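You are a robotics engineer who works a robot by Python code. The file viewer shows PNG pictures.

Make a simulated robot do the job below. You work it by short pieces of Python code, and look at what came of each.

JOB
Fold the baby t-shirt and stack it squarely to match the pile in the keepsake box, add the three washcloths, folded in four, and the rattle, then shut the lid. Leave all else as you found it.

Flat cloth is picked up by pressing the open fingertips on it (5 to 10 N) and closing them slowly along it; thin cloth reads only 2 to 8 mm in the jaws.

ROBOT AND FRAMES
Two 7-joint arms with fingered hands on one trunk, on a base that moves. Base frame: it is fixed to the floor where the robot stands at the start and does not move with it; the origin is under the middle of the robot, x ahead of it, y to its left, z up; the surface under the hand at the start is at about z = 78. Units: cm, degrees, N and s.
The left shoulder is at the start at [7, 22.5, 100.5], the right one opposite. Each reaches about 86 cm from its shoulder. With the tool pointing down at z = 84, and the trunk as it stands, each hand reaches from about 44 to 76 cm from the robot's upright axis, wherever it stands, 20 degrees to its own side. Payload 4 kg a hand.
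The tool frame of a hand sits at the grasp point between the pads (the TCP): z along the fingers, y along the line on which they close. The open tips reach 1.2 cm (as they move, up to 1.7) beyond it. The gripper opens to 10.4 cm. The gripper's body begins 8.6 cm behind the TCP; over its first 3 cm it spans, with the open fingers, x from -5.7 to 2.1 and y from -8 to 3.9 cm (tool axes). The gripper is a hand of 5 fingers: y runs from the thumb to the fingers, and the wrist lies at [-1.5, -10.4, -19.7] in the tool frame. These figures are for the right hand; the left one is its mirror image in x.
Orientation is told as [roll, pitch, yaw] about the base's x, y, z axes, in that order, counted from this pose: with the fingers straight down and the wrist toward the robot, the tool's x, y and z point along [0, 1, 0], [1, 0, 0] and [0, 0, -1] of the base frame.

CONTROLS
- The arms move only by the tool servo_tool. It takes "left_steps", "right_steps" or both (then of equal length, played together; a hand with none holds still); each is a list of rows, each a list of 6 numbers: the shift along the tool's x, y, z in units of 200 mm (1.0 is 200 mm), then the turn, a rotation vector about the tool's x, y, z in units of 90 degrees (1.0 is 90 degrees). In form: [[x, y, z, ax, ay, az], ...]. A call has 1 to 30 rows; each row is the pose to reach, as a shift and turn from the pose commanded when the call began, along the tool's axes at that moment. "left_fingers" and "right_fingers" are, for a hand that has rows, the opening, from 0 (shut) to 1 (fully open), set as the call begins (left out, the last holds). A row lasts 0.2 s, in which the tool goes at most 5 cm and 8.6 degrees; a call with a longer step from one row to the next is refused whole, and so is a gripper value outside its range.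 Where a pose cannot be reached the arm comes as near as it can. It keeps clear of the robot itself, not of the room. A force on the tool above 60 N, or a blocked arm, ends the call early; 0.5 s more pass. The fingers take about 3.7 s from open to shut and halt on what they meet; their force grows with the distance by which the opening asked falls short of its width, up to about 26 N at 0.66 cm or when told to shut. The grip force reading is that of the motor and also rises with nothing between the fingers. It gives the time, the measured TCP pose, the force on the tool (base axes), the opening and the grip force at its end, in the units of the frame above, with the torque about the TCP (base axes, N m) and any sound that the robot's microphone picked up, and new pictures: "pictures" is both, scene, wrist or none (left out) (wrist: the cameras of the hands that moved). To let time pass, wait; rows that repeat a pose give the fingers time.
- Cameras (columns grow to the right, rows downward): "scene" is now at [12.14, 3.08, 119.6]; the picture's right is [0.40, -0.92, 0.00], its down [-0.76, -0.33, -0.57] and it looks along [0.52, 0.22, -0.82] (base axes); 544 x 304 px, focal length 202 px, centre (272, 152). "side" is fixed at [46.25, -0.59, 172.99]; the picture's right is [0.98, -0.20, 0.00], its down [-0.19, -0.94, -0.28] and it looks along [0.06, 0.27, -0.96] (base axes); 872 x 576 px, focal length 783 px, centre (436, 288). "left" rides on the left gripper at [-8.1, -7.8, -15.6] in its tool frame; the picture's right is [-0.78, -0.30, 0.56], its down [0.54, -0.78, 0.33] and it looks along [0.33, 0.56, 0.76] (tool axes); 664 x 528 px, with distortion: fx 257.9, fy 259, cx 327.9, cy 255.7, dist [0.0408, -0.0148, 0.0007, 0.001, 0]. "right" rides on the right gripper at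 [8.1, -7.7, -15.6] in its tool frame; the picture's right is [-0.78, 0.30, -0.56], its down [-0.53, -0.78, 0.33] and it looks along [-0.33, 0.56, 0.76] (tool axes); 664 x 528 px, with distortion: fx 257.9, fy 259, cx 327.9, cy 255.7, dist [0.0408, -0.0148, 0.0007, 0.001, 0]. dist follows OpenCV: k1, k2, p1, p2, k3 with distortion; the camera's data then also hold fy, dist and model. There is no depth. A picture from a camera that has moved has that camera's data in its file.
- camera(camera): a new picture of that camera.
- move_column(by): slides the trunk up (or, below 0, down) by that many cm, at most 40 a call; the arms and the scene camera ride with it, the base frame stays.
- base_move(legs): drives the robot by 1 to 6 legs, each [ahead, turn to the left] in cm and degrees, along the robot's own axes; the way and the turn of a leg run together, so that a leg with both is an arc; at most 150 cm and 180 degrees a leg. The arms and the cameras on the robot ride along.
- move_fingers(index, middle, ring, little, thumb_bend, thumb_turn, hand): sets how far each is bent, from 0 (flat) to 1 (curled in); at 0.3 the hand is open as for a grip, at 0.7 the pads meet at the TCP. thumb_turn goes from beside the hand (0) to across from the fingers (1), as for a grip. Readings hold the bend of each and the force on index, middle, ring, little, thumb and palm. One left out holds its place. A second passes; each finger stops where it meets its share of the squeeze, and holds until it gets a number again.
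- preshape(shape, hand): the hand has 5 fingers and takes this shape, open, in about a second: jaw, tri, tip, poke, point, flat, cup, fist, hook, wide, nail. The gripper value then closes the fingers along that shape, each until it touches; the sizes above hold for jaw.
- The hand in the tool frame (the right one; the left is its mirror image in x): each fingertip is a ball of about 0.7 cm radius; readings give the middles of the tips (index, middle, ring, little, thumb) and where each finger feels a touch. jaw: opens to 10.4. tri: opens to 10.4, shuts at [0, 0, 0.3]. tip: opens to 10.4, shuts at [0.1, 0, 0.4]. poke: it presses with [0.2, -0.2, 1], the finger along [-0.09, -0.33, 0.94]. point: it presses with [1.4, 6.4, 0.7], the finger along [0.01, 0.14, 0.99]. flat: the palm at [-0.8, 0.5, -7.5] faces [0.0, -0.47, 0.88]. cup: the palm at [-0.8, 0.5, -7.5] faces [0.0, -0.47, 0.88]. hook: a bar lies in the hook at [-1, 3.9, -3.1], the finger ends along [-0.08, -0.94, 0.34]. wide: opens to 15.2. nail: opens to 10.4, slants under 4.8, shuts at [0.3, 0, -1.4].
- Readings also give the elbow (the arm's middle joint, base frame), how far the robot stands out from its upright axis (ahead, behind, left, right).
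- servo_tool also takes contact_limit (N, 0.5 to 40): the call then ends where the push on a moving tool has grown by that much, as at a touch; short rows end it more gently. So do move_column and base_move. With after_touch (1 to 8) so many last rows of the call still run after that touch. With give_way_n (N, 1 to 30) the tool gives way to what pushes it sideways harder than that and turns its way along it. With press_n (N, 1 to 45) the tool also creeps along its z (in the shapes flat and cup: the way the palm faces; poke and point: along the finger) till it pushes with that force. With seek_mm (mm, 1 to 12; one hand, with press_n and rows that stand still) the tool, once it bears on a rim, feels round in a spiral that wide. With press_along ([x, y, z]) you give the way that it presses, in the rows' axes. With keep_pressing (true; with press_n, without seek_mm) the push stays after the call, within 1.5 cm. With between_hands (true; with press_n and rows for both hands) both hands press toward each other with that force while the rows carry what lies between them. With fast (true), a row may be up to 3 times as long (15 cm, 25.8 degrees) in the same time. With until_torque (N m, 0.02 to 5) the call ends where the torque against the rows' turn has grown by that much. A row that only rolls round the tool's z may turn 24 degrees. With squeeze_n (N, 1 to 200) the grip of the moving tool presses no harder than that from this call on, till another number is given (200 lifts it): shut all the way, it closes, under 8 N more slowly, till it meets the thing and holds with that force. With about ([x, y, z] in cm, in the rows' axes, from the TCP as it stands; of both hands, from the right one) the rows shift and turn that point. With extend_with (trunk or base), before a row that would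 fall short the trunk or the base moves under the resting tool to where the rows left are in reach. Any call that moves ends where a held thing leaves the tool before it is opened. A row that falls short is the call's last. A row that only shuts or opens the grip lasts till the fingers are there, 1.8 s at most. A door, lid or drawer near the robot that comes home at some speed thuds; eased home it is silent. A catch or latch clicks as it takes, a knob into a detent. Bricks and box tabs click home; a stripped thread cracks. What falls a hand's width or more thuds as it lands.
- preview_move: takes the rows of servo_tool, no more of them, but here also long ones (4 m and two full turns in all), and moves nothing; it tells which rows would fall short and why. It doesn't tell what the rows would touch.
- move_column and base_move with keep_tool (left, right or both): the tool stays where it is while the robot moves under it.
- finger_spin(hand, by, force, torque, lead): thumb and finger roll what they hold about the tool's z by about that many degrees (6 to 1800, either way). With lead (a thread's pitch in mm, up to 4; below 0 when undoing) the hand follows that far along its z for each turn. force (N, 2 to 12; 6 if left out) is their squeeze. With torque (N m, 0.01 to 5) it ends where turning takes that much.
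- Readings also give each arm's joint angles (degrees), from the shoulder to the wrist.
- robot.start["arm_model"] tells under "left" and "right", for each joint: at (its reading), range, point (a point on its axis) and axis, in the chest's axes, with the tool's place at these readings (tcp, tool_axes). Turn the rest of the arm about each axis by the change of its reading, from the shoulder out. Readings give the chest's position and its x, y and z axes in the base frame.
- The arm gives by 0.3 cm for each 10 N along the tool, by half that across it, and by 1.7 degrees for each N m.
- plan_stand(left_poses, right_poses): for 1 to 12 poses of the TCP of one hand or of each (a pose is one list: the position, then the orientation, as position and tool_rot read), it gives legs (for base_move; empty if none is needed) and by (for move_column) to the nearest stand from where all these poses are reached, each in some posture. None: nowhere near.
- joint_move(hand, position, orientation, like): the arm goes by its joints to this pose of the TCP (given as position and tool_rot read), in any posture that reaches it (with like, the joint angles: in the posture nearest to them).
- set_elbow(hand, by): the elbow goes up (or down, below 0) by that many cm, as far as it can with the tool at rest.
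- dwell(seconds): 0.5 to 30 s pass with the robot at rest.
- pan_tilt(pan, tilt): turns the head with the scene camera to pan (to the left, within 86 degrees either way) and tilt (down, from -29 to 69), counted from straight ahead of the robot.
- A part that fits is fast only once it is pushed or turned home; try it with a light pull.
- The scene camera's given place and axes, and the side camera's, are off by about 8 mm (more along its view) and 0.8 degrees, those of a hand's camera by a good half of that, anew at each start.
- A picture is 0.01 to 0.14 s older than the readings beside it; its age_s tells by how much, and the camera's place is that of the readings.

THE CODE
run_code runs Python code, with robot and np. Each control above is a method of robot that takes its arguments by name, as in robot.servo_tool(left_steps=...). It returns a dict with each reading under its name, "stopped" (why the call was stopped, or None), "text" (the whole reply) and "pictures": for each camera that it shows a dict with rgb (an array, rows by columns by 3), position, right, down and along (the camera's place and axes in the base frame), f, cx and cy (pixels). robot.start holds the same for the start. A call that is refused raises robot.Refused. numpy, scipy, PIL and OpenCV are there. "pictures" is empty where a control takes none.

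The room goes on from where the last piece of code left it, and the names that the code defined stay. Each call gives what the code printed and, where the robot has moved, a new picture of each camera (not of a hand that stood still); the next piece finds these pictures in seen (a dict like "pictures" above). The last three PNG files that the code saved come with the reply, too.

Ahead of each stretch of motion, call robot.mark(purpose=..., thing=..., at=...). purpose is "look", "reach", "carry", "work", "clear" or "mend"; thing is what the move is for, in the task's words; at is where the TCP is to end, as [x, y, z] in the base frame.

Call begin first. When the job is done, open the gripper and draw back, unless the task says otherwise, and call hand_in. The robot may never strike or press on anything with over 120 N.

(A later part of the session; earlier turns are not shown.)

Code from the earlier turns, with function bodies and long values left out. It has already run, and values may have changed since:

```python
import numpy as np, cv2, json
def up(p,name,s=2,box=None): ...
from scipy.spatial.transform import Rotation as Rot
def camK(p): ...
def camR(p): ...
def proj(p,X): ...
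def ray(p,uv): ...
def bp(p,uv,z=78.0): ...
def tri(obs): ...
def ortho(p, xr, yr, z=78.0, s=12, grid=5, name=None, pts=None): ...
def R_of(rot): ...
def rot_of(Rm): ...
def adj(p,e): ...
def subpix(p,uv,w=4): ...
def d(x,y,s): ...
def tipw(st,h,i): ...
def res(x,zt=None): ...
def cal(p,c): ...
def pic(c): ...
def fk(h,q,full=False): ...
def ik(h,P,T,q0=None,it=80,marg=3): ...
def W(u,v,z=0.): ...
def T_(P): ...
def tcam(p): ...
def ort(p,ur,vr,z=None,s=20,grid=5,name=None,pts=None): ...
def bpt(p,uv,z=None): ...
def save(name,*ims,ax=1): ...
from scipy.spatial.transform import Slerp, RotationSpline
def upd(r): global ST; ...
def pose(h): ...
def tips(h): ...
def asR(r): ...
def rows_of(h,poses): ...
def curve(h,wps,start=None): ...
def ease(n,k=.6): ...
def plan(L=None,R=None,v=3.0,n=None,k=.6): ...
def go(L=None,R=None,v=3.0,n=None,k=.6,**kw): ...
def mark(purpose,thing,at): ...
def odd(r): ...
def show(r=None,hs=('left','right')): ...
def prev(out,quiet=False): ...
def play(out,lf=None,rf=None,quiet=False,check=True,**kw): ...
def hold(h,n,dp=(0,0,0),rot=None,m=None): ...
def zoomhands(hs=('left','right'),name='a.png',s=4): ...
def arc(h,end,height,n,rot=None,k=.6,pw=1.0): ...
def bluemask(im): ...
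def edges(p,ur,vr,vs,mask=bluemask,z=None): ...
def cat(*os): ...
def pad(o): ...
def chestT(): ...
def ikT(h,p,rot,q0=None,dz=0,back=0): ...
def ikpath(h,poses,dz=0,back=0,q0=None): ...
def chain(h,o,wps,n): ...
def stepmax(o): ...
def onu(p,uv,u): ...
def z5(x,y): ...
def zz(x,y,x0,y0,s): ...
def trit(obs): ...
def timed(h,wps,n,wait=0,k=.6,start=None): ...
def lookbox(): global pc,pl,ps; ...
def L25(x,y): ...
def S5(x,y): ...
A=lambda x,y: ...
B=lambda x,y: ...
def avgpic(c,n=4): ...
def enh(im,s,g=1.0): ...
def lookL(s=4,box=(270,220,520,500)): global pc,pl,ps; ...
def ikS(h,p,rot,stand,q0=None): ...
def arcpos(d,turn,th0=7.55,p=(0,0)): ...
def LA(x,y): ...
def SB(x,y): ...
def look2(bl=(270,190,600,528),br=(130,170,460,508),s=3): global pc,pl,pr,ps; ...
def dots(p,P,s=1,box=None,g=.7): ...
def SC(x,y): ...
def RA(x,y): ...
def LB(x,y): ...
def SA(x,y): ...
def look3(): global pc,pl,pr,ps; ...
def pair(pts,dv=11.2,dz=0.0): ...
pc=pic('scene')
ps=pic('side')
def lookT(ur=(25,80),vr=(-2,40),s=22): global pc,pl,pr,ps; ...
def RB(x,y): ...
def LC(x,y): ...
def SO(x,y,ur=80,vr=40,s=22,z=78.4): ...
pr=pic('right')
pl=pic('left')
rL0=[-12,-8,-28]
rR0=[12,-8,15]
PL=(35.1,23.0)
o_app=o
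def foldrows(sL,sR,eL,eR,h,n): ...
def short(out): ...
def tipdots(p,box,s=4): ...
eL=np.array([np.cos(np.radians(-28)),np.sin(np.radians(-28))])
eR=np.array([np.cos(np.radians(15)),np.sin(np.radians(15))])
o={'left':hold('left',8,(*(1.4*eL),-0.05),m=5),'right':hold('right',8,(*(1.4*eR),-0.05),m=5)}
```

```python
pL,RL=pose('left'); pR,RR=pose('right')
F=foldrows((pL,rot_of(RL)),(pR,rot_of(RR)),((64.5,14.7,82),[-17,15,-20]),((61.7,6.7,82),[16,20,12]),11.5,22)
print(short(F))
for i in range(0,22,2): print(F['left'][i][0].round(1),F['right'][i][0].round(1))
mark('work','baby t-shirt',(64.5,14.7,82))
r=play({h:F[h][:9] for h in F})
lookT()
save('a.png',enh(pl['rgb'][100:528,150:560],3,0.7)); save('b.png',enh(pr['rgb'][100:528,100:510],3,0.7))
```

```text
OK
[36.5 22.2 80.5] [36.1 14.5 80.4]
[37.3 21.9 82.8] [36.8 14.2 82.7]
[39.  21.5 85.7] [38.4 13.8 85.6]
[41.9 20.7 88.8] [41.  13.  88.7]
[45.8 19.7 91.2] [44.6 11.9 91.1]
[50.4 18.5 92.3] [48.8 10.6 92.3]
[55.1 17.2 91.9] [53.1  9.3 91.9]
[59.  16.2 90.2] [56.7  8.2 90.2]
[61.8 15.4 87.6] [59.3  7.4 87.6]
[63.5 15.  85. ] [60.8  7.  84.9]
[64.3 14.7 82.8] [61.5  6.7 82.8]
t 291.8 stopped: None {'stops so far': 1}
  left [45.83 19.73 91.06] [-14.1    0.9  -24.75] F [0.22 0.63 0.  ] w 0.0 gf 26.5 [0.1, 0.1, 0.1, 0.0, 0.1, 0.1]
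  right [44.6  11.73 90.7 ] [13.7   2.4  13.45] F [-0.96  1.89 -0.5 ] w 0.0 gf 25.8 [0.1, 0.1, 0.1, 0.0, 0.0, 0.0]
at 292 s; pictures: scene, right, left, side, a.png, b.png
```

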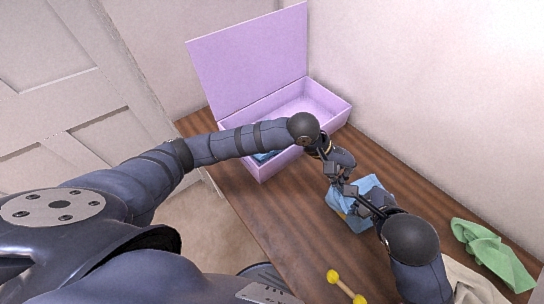

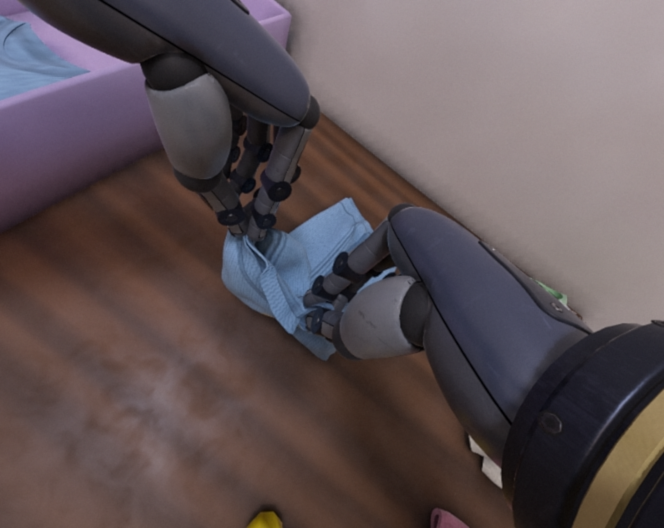

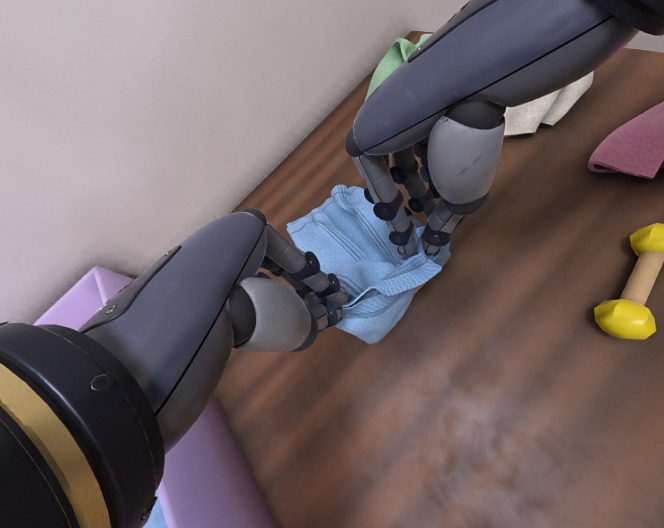

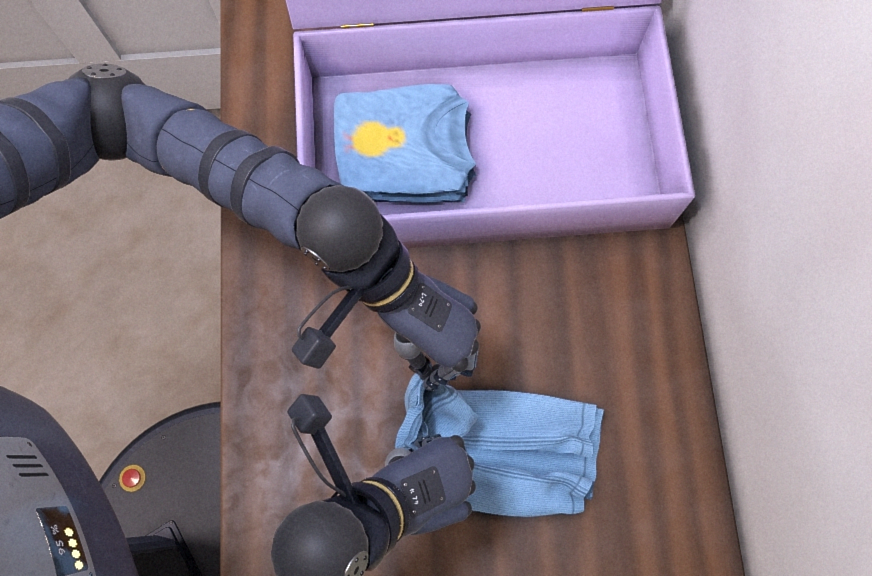

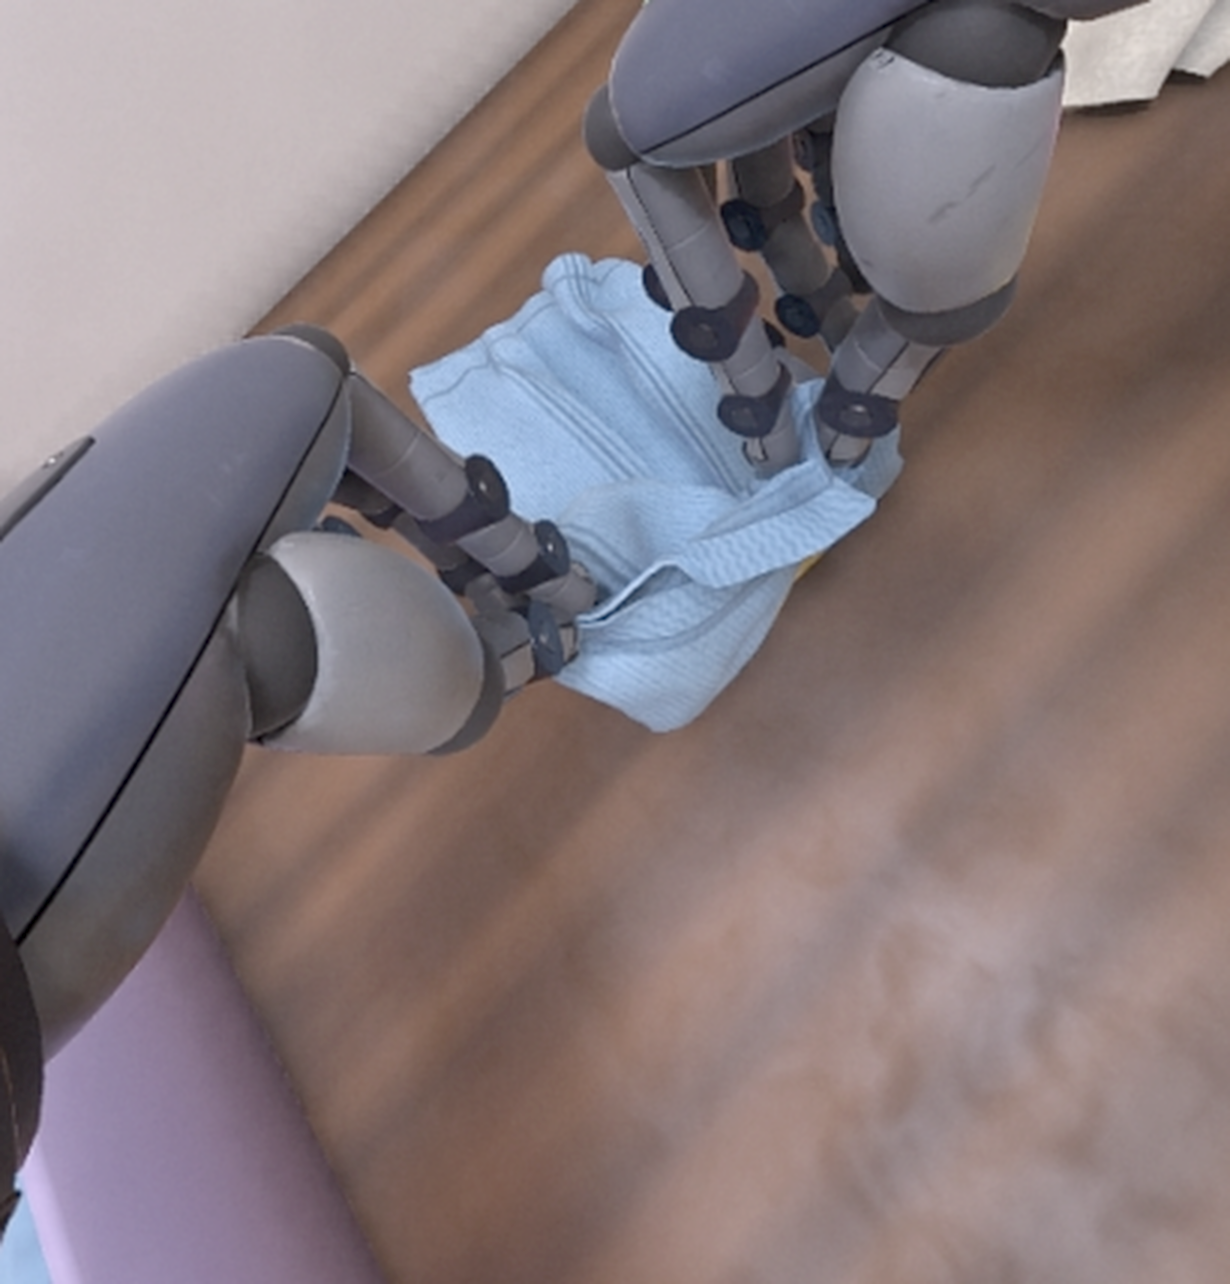

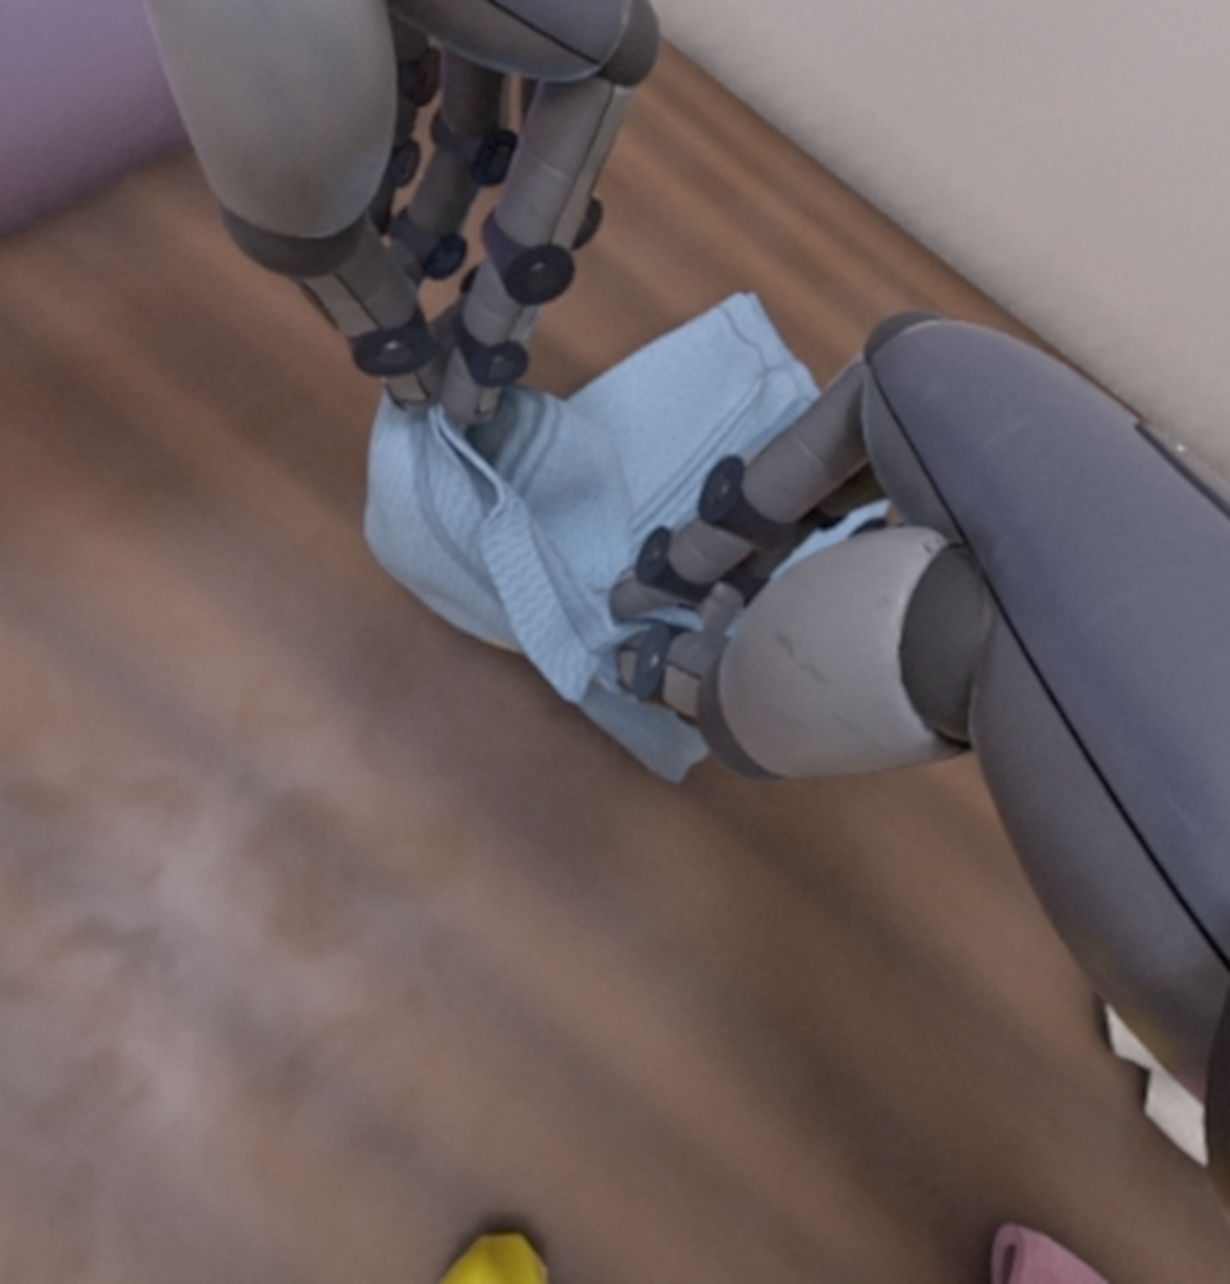

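```python
G_={h:[(p+np.array([0,(0.3 if h=='left' else -0.3)*min(1,(i+1)/5),0]),R_) for i,(p,R_) in enumerate(F[h][9:])] for h in F}
r=play(G_)
lookT()
ort(ps,(40,75),(-2,28),z=79.2,s=30,name='c.png')
save('a.png',enh(pl['rgb'][150:528,200:560],3,0.7)); save('b.png',enh(pr['rgb'][150:528,100:460],3,0.7))
```

```text
t 295.6 stopped: None {'stops so far': 1}
  left [64.44 14.94 81.98] [-17.2   14.9  -20.25] F [-0.08  2.11  1.1 ] w 0.0 gf 25.8 [0.0, 0.1, 0.1, 0.0, 0.0, 0.1]
  right [61.58  6.5  81.98] [15.7  20.1  11.95] F [-0.9   0.69 -0.1 ] w 0.0 gf 25.9 [0.0, 0.0, 0.1, 0.0, 0.1, 0.0]
at 296 s; pictures: scene, right, left, side, c.png, a.png, b.png
```

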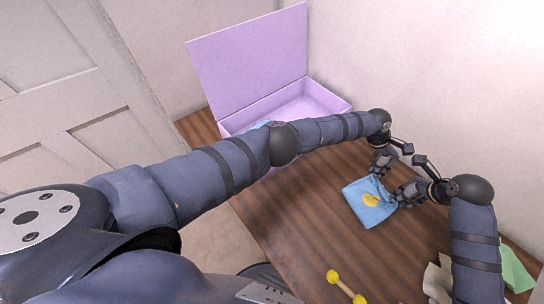

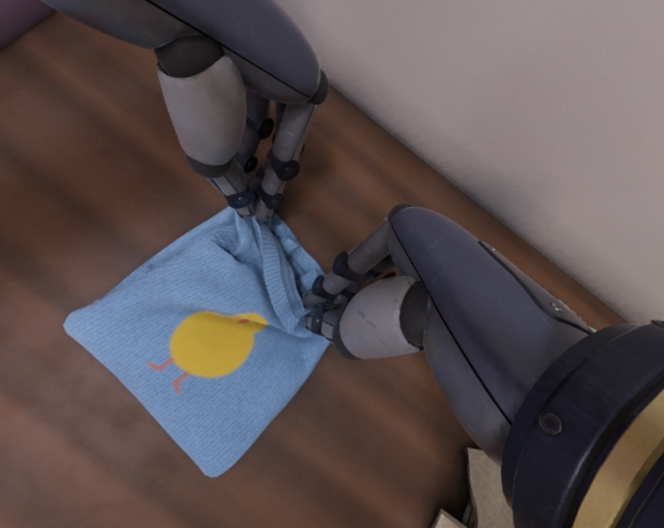

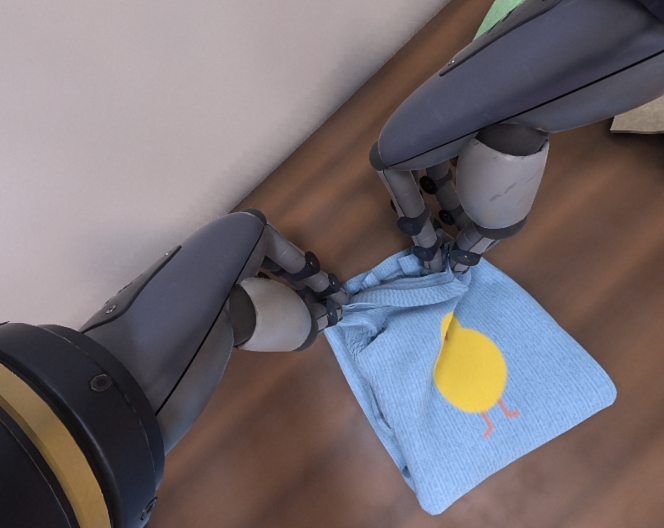

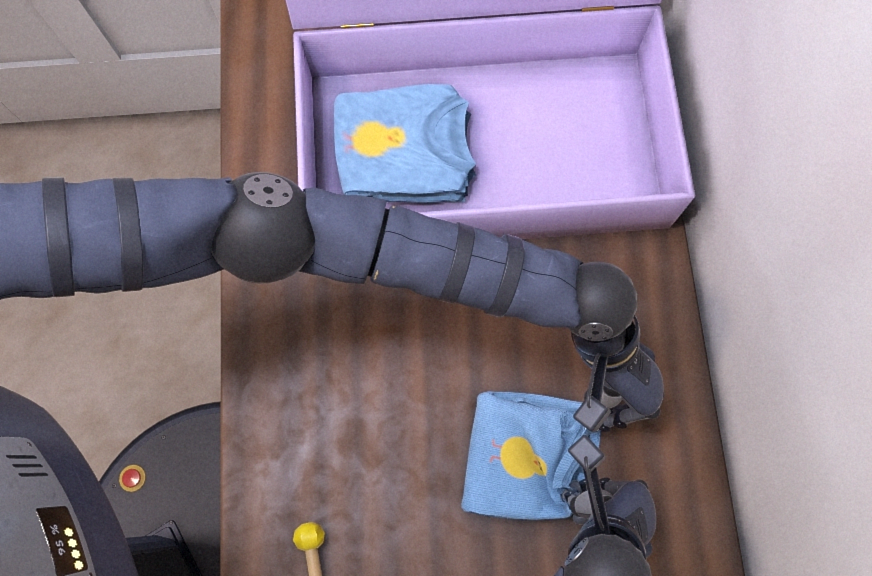

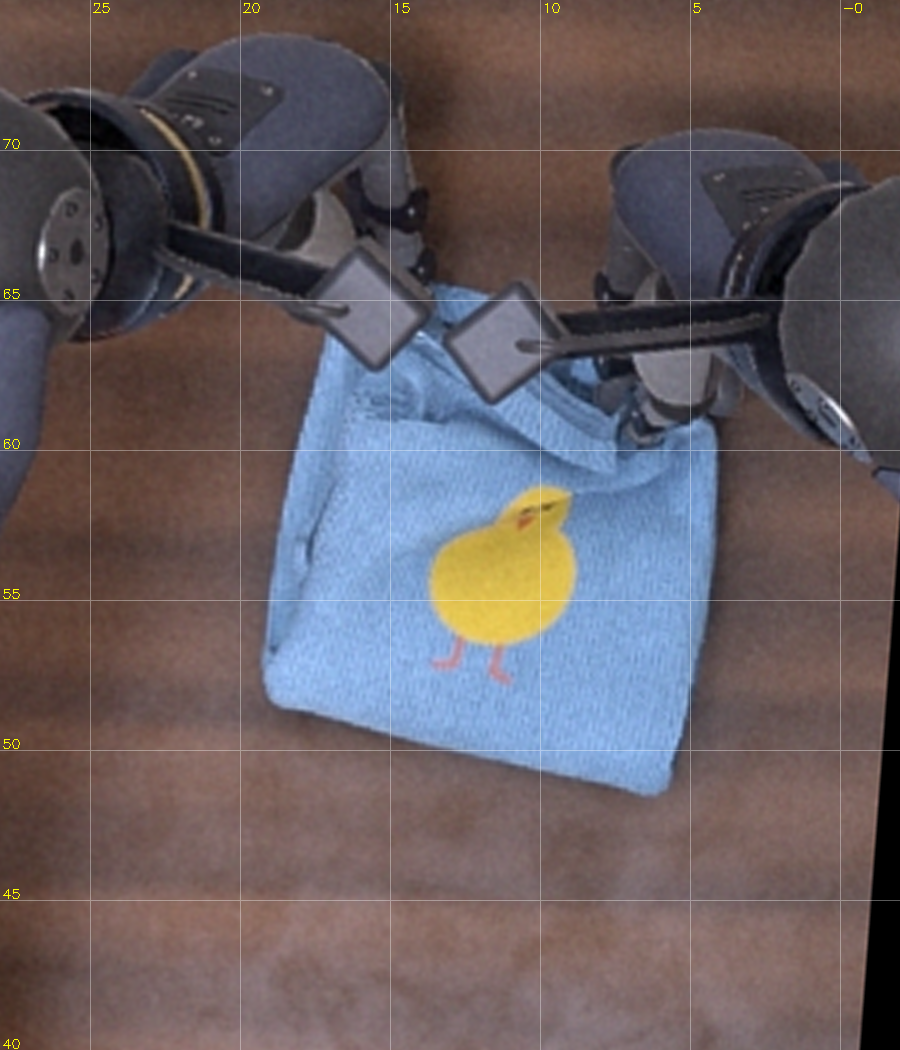

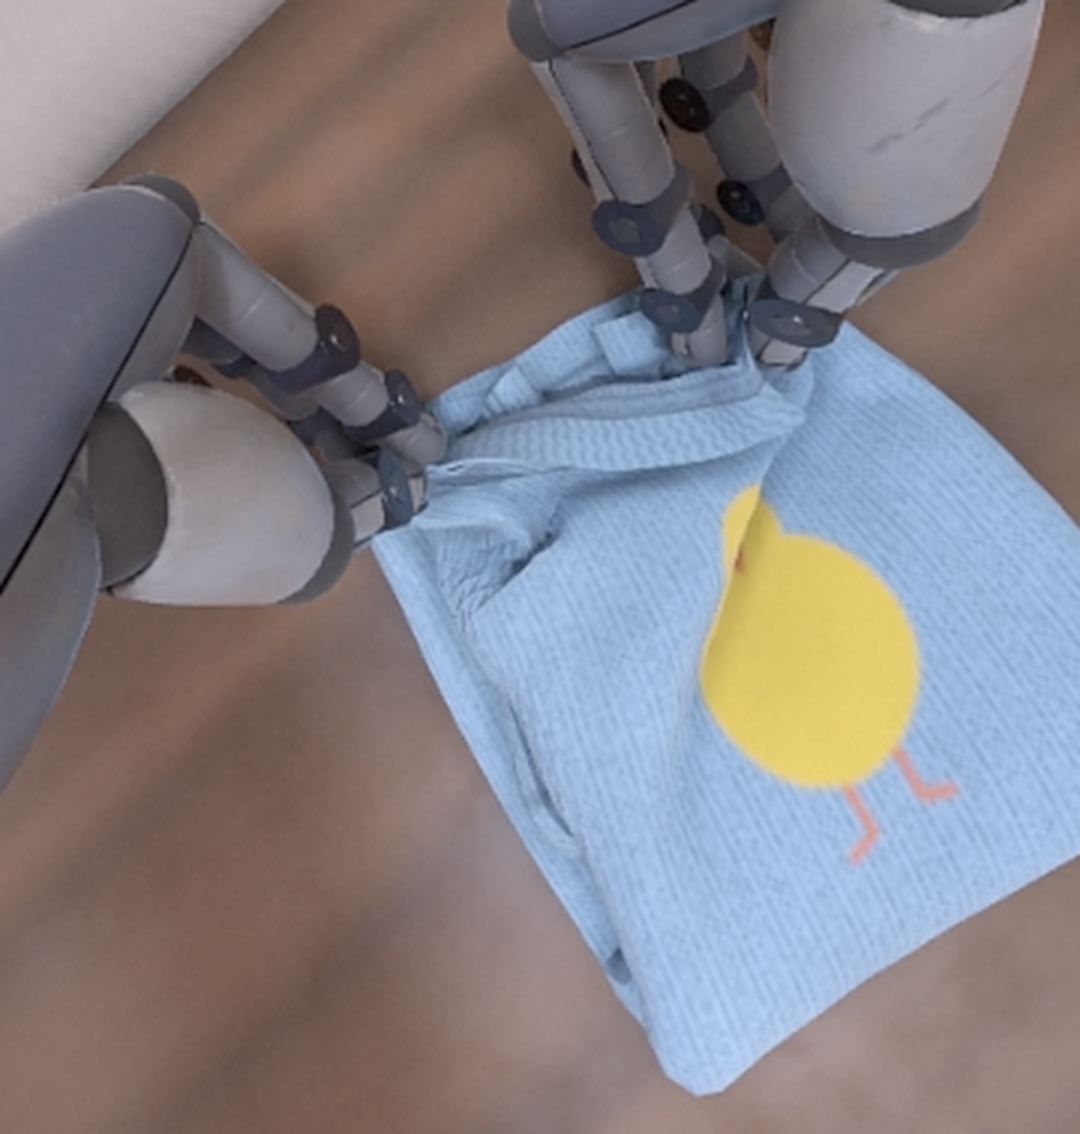

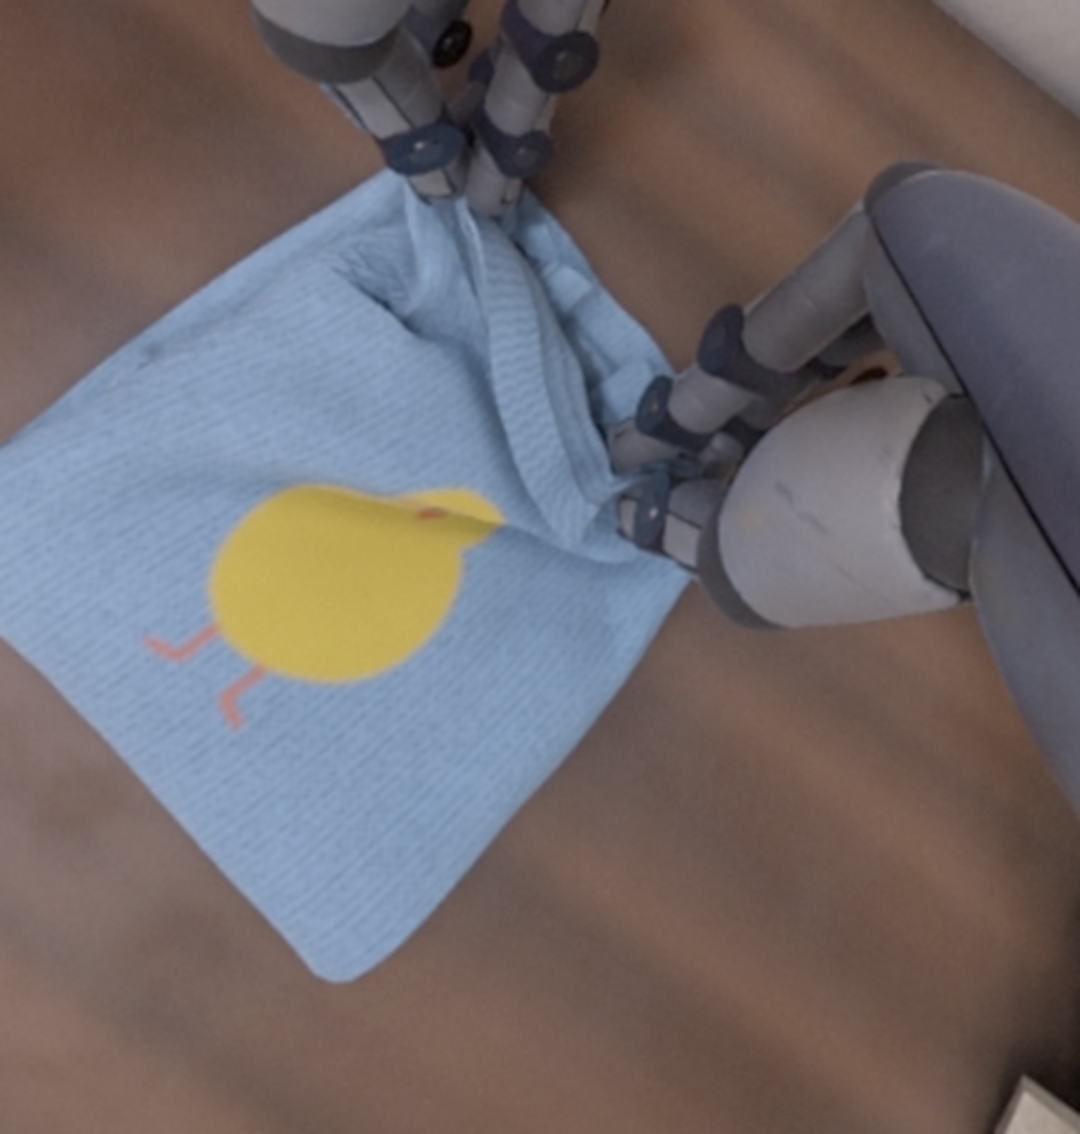

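```python
def LL(x,y): return (pl,zz(x,y,200,150,3))
def RR_(x,y): return (pr,zz(x,y,100,150,3))
for nm,a,b in (('beak',(740,560),(430,515)),('foot L',(857,858),(148,640)),('foot R',(955,790),(237,727)),('collar tip R',(803,412),(578,542)),('collar L',(430,465),(465,205)),('head top',(757,490),(502,520)),('dent',(555,540),(410,335))):
    print(nm,trit([LL(*a),RR_(*b)]))
print(tips('left').round(1)); print(tips('right').round(1))
print(pl['position'],pr['position'],np.linalg.norm(np.array(pl['position'])-np.array(pr['position'])))
```

```text
beak (array([57.23, 10.4 , 79.07]), [[0.6, 0.7], [0.6, -0.6]])
foot L (array([52.54, 13.29, 81.44]), [[1.8, 2.4], [2.0, -1.7]])
foot R (array([51.6 , 10.86, 80.02]), [[2.1, 2.3], [1.9, -1.9]])
collar tip R (array([58.83,  7.1 , 80.75]), [[-0.0, -0.0], [-0.0, 0.0]])
collar L (array([63.8 , 14.34, 81.08]), [[0.3, 0.5], [0.5, -0.4]])
head top (array([58.12,  8.85, 79.13]), [[0.2, 0.3], [0.2, -0.2]])
dent (array([60.48, 13.35, 80.9 ]), [[0.6, 0.9], [0.8, -0.6]])
[[64.5 14.  81.6]
 [65.2 15.5 81. ]
 [65.2 17.6 81.1]
 [66.1 18.9 81.8]
 [64.1 15.1 81.9]]
[[61.5  7.4 81.7]
 [61.9  5.6 81.3]
 [61.5  3.8 81.6]
 [62.7  2.2 81.9]
 [60.6  6.2 82. ]]
[ 61.74   5.01 100.58] [ 60.41   1.6  100.49] 3.6539146498207833
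at 296 s; pictures: none, as the robot has not moved
```

```python
def SS(u,v,z=79.2): return (ps,np.array(proj(tcam(ps),np.array([u,v,z]))).ravel()[:2])
for nm,a,b,c in (('beak',(740,560),(430,515),(57.65,10.55)),('foot L',(857,858),(148,640),(52.9,13.6)),('foot R',(955,790),(237,727),(52.3,11.1)),('collar tip R',(803,412),(578,542),(59.3,7.5)),('head top',(757,490),(502,520),(58.55,9.1))):
    print(nm,trit([LL(*a),RR_(*b),SS(*c)]))
up(pc,'a.png',12,(335,160,415,235))
print(T_(pc['position']))
```

```text
beak (array([57.44, 10.47, 80.37]), [[1.5, -0.3], [-0.2, -2.2], [-0.5, 0.2]])
foot L (array([52.69, 13.29, 81.8 ]), [[1.7, 2.5], [1.1, -2.6], [-0.1, 0.8]])
foot R (array([52.13, 10.92, 81.26]), [[3.2, 1.6], [0.5, -3.7], [-0.2, 0.6]])
collar tip R (array([58.9 ,  7.38, 81.89]), [[1.0, -0.5], [-1.3, -1.5], [0.0, 0.6]])
head top (array([58.29,  9.03, 80.58]), [[1.2, -0.9], [-0.6, -2.0], [-0.6, 0.2]])
[ 16.08  11.13 142.5 ]
at 296 s; pictures: a.png
```

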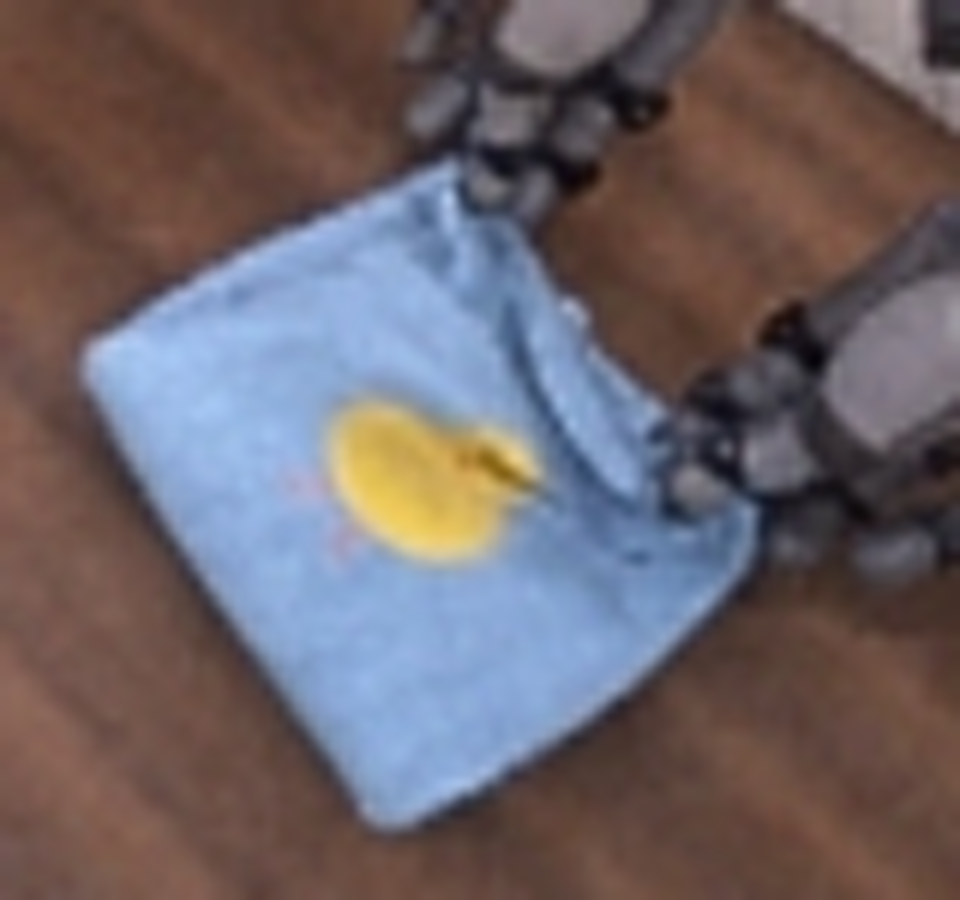

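```python
a_=np.array([0.978,-0.208,0])
pL,RL=pose('left'); pR,RR=pose('right')
rL1=[-15,3,-24]; rR1=[14,4,12]
def seq(p0,R0,steps,rot1,m):
    g=Slerp([0,1],Rot.from_matrix([R0,asR(rot1)]))
    return [(p0+np.array(d_),g(min(1,(i+1)/m)).as_matrix()) for i,d_ in enumerate(steps)]
fw=[0.2,0.6,1.1,1.7,2.3,3.0,3.8,4.6,5.3,5.8]
dz=[-.15,-.35,-.5,-.65,-.8,-.9,-1.0,-1.05,-1.05,-1.05]
o={'left':seq(pL,RL,[a_*f_+[0,-0.03*f_,z_] for f_,z_ in zip(fw,dz)],rL1,6),'right':seq(pR,RR,[a_*f_+[0,0.22*f_,z_+0.1] for f_,z_ in zip(fw,dz)],rR1,6)}
print(short(o))
print(o['left'][-1][0],o['right'][-1][0])
```

```text
left hand would fall short: row 8, 9, 10 (row 8: the arm is stretched; short by 0.7 cm and 0.0 degrees; the last pose is in reach with the trunk moved
[70.11 13.56 80.93] [67.25  6.57 81.03]
at 296 s; pictures: scene, side
```

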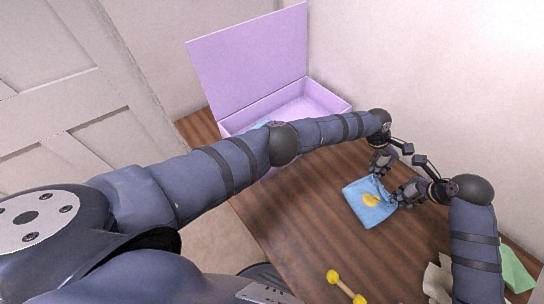

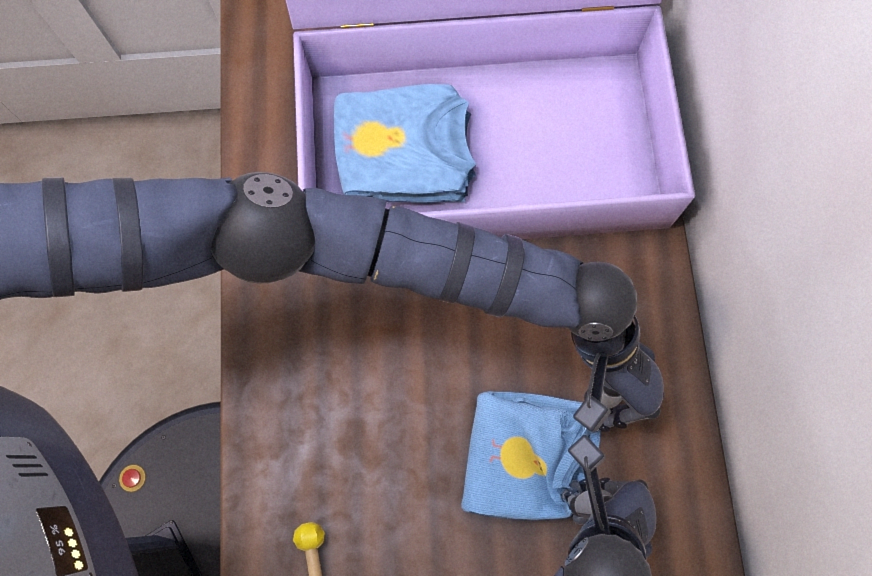

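```python
rL1=[-14,-4,-24]; rR1=[14,2,12]
fw=[0.2,0.6,1.1,1.7,2.3,2.8,3.1]
dz=[-.15,-.35,-.5,-.65,-.75,-.8,-.8]
o={'left':seq(pL,RL,[a_*f_+[0,-0.03*f_,z_] for f_,z_ in zip(fw,dz)],rL1,6),'right':seq(pR,RR,[a_*f_+[0,0.22*f_,z_] for f_,z_ in zip(fw,dz)],rR1,6)}
mark('work','baby t-shirt',o['left'][-1][0])
r=play(o,lf=0.33,rf=0.33)
print(tips('left').round(1)); print(tips('right').round(1))
lookT()
ort(ps,(40,75),(-2,28),z=79.8,s=30,name='c.png')
save('a.png',enh(pl['rgb'][150:528,200:560],3,0.7)); save('b.png',enh(pr['rgb'][150:528,100:460],3,0.7))
```

```text
t 297.4 stopped: None {'stops so far': 1}
  left [67.51 14.2  81.16] [-14.    -3.8  -23.75] F [-0.11  1.6  -0.1 ] w 3.42 gf 0.1 [0.0, 0.0, 0.0, 0.0, 0.0, 0.1]
  right [64.58  6.44 81.08] [14.1   2.5  12.35] F [ 0.92  1.43 -0.3 ] w 3.6 gf 0.2 [0.1, 0.1, 0.1, 0.0, 0.1, 0.0]
[[69.5 12.6 81.1]
 [70.  14.1 80.7]
 [70.9 15.7 80.7]
 [71.8 17.2 81.6]
 [65.2 15.1 80.7]]
[[66.8  7.6 80.8]
 [67.   5.9 80.3]
 [67.5  4.4 80.3]
 [68.1  2.7 81.1]
 [62.1  6.  80.9]]
at 298 s; pictures: scene, right, left, side, c.png, a.png, b.png
```

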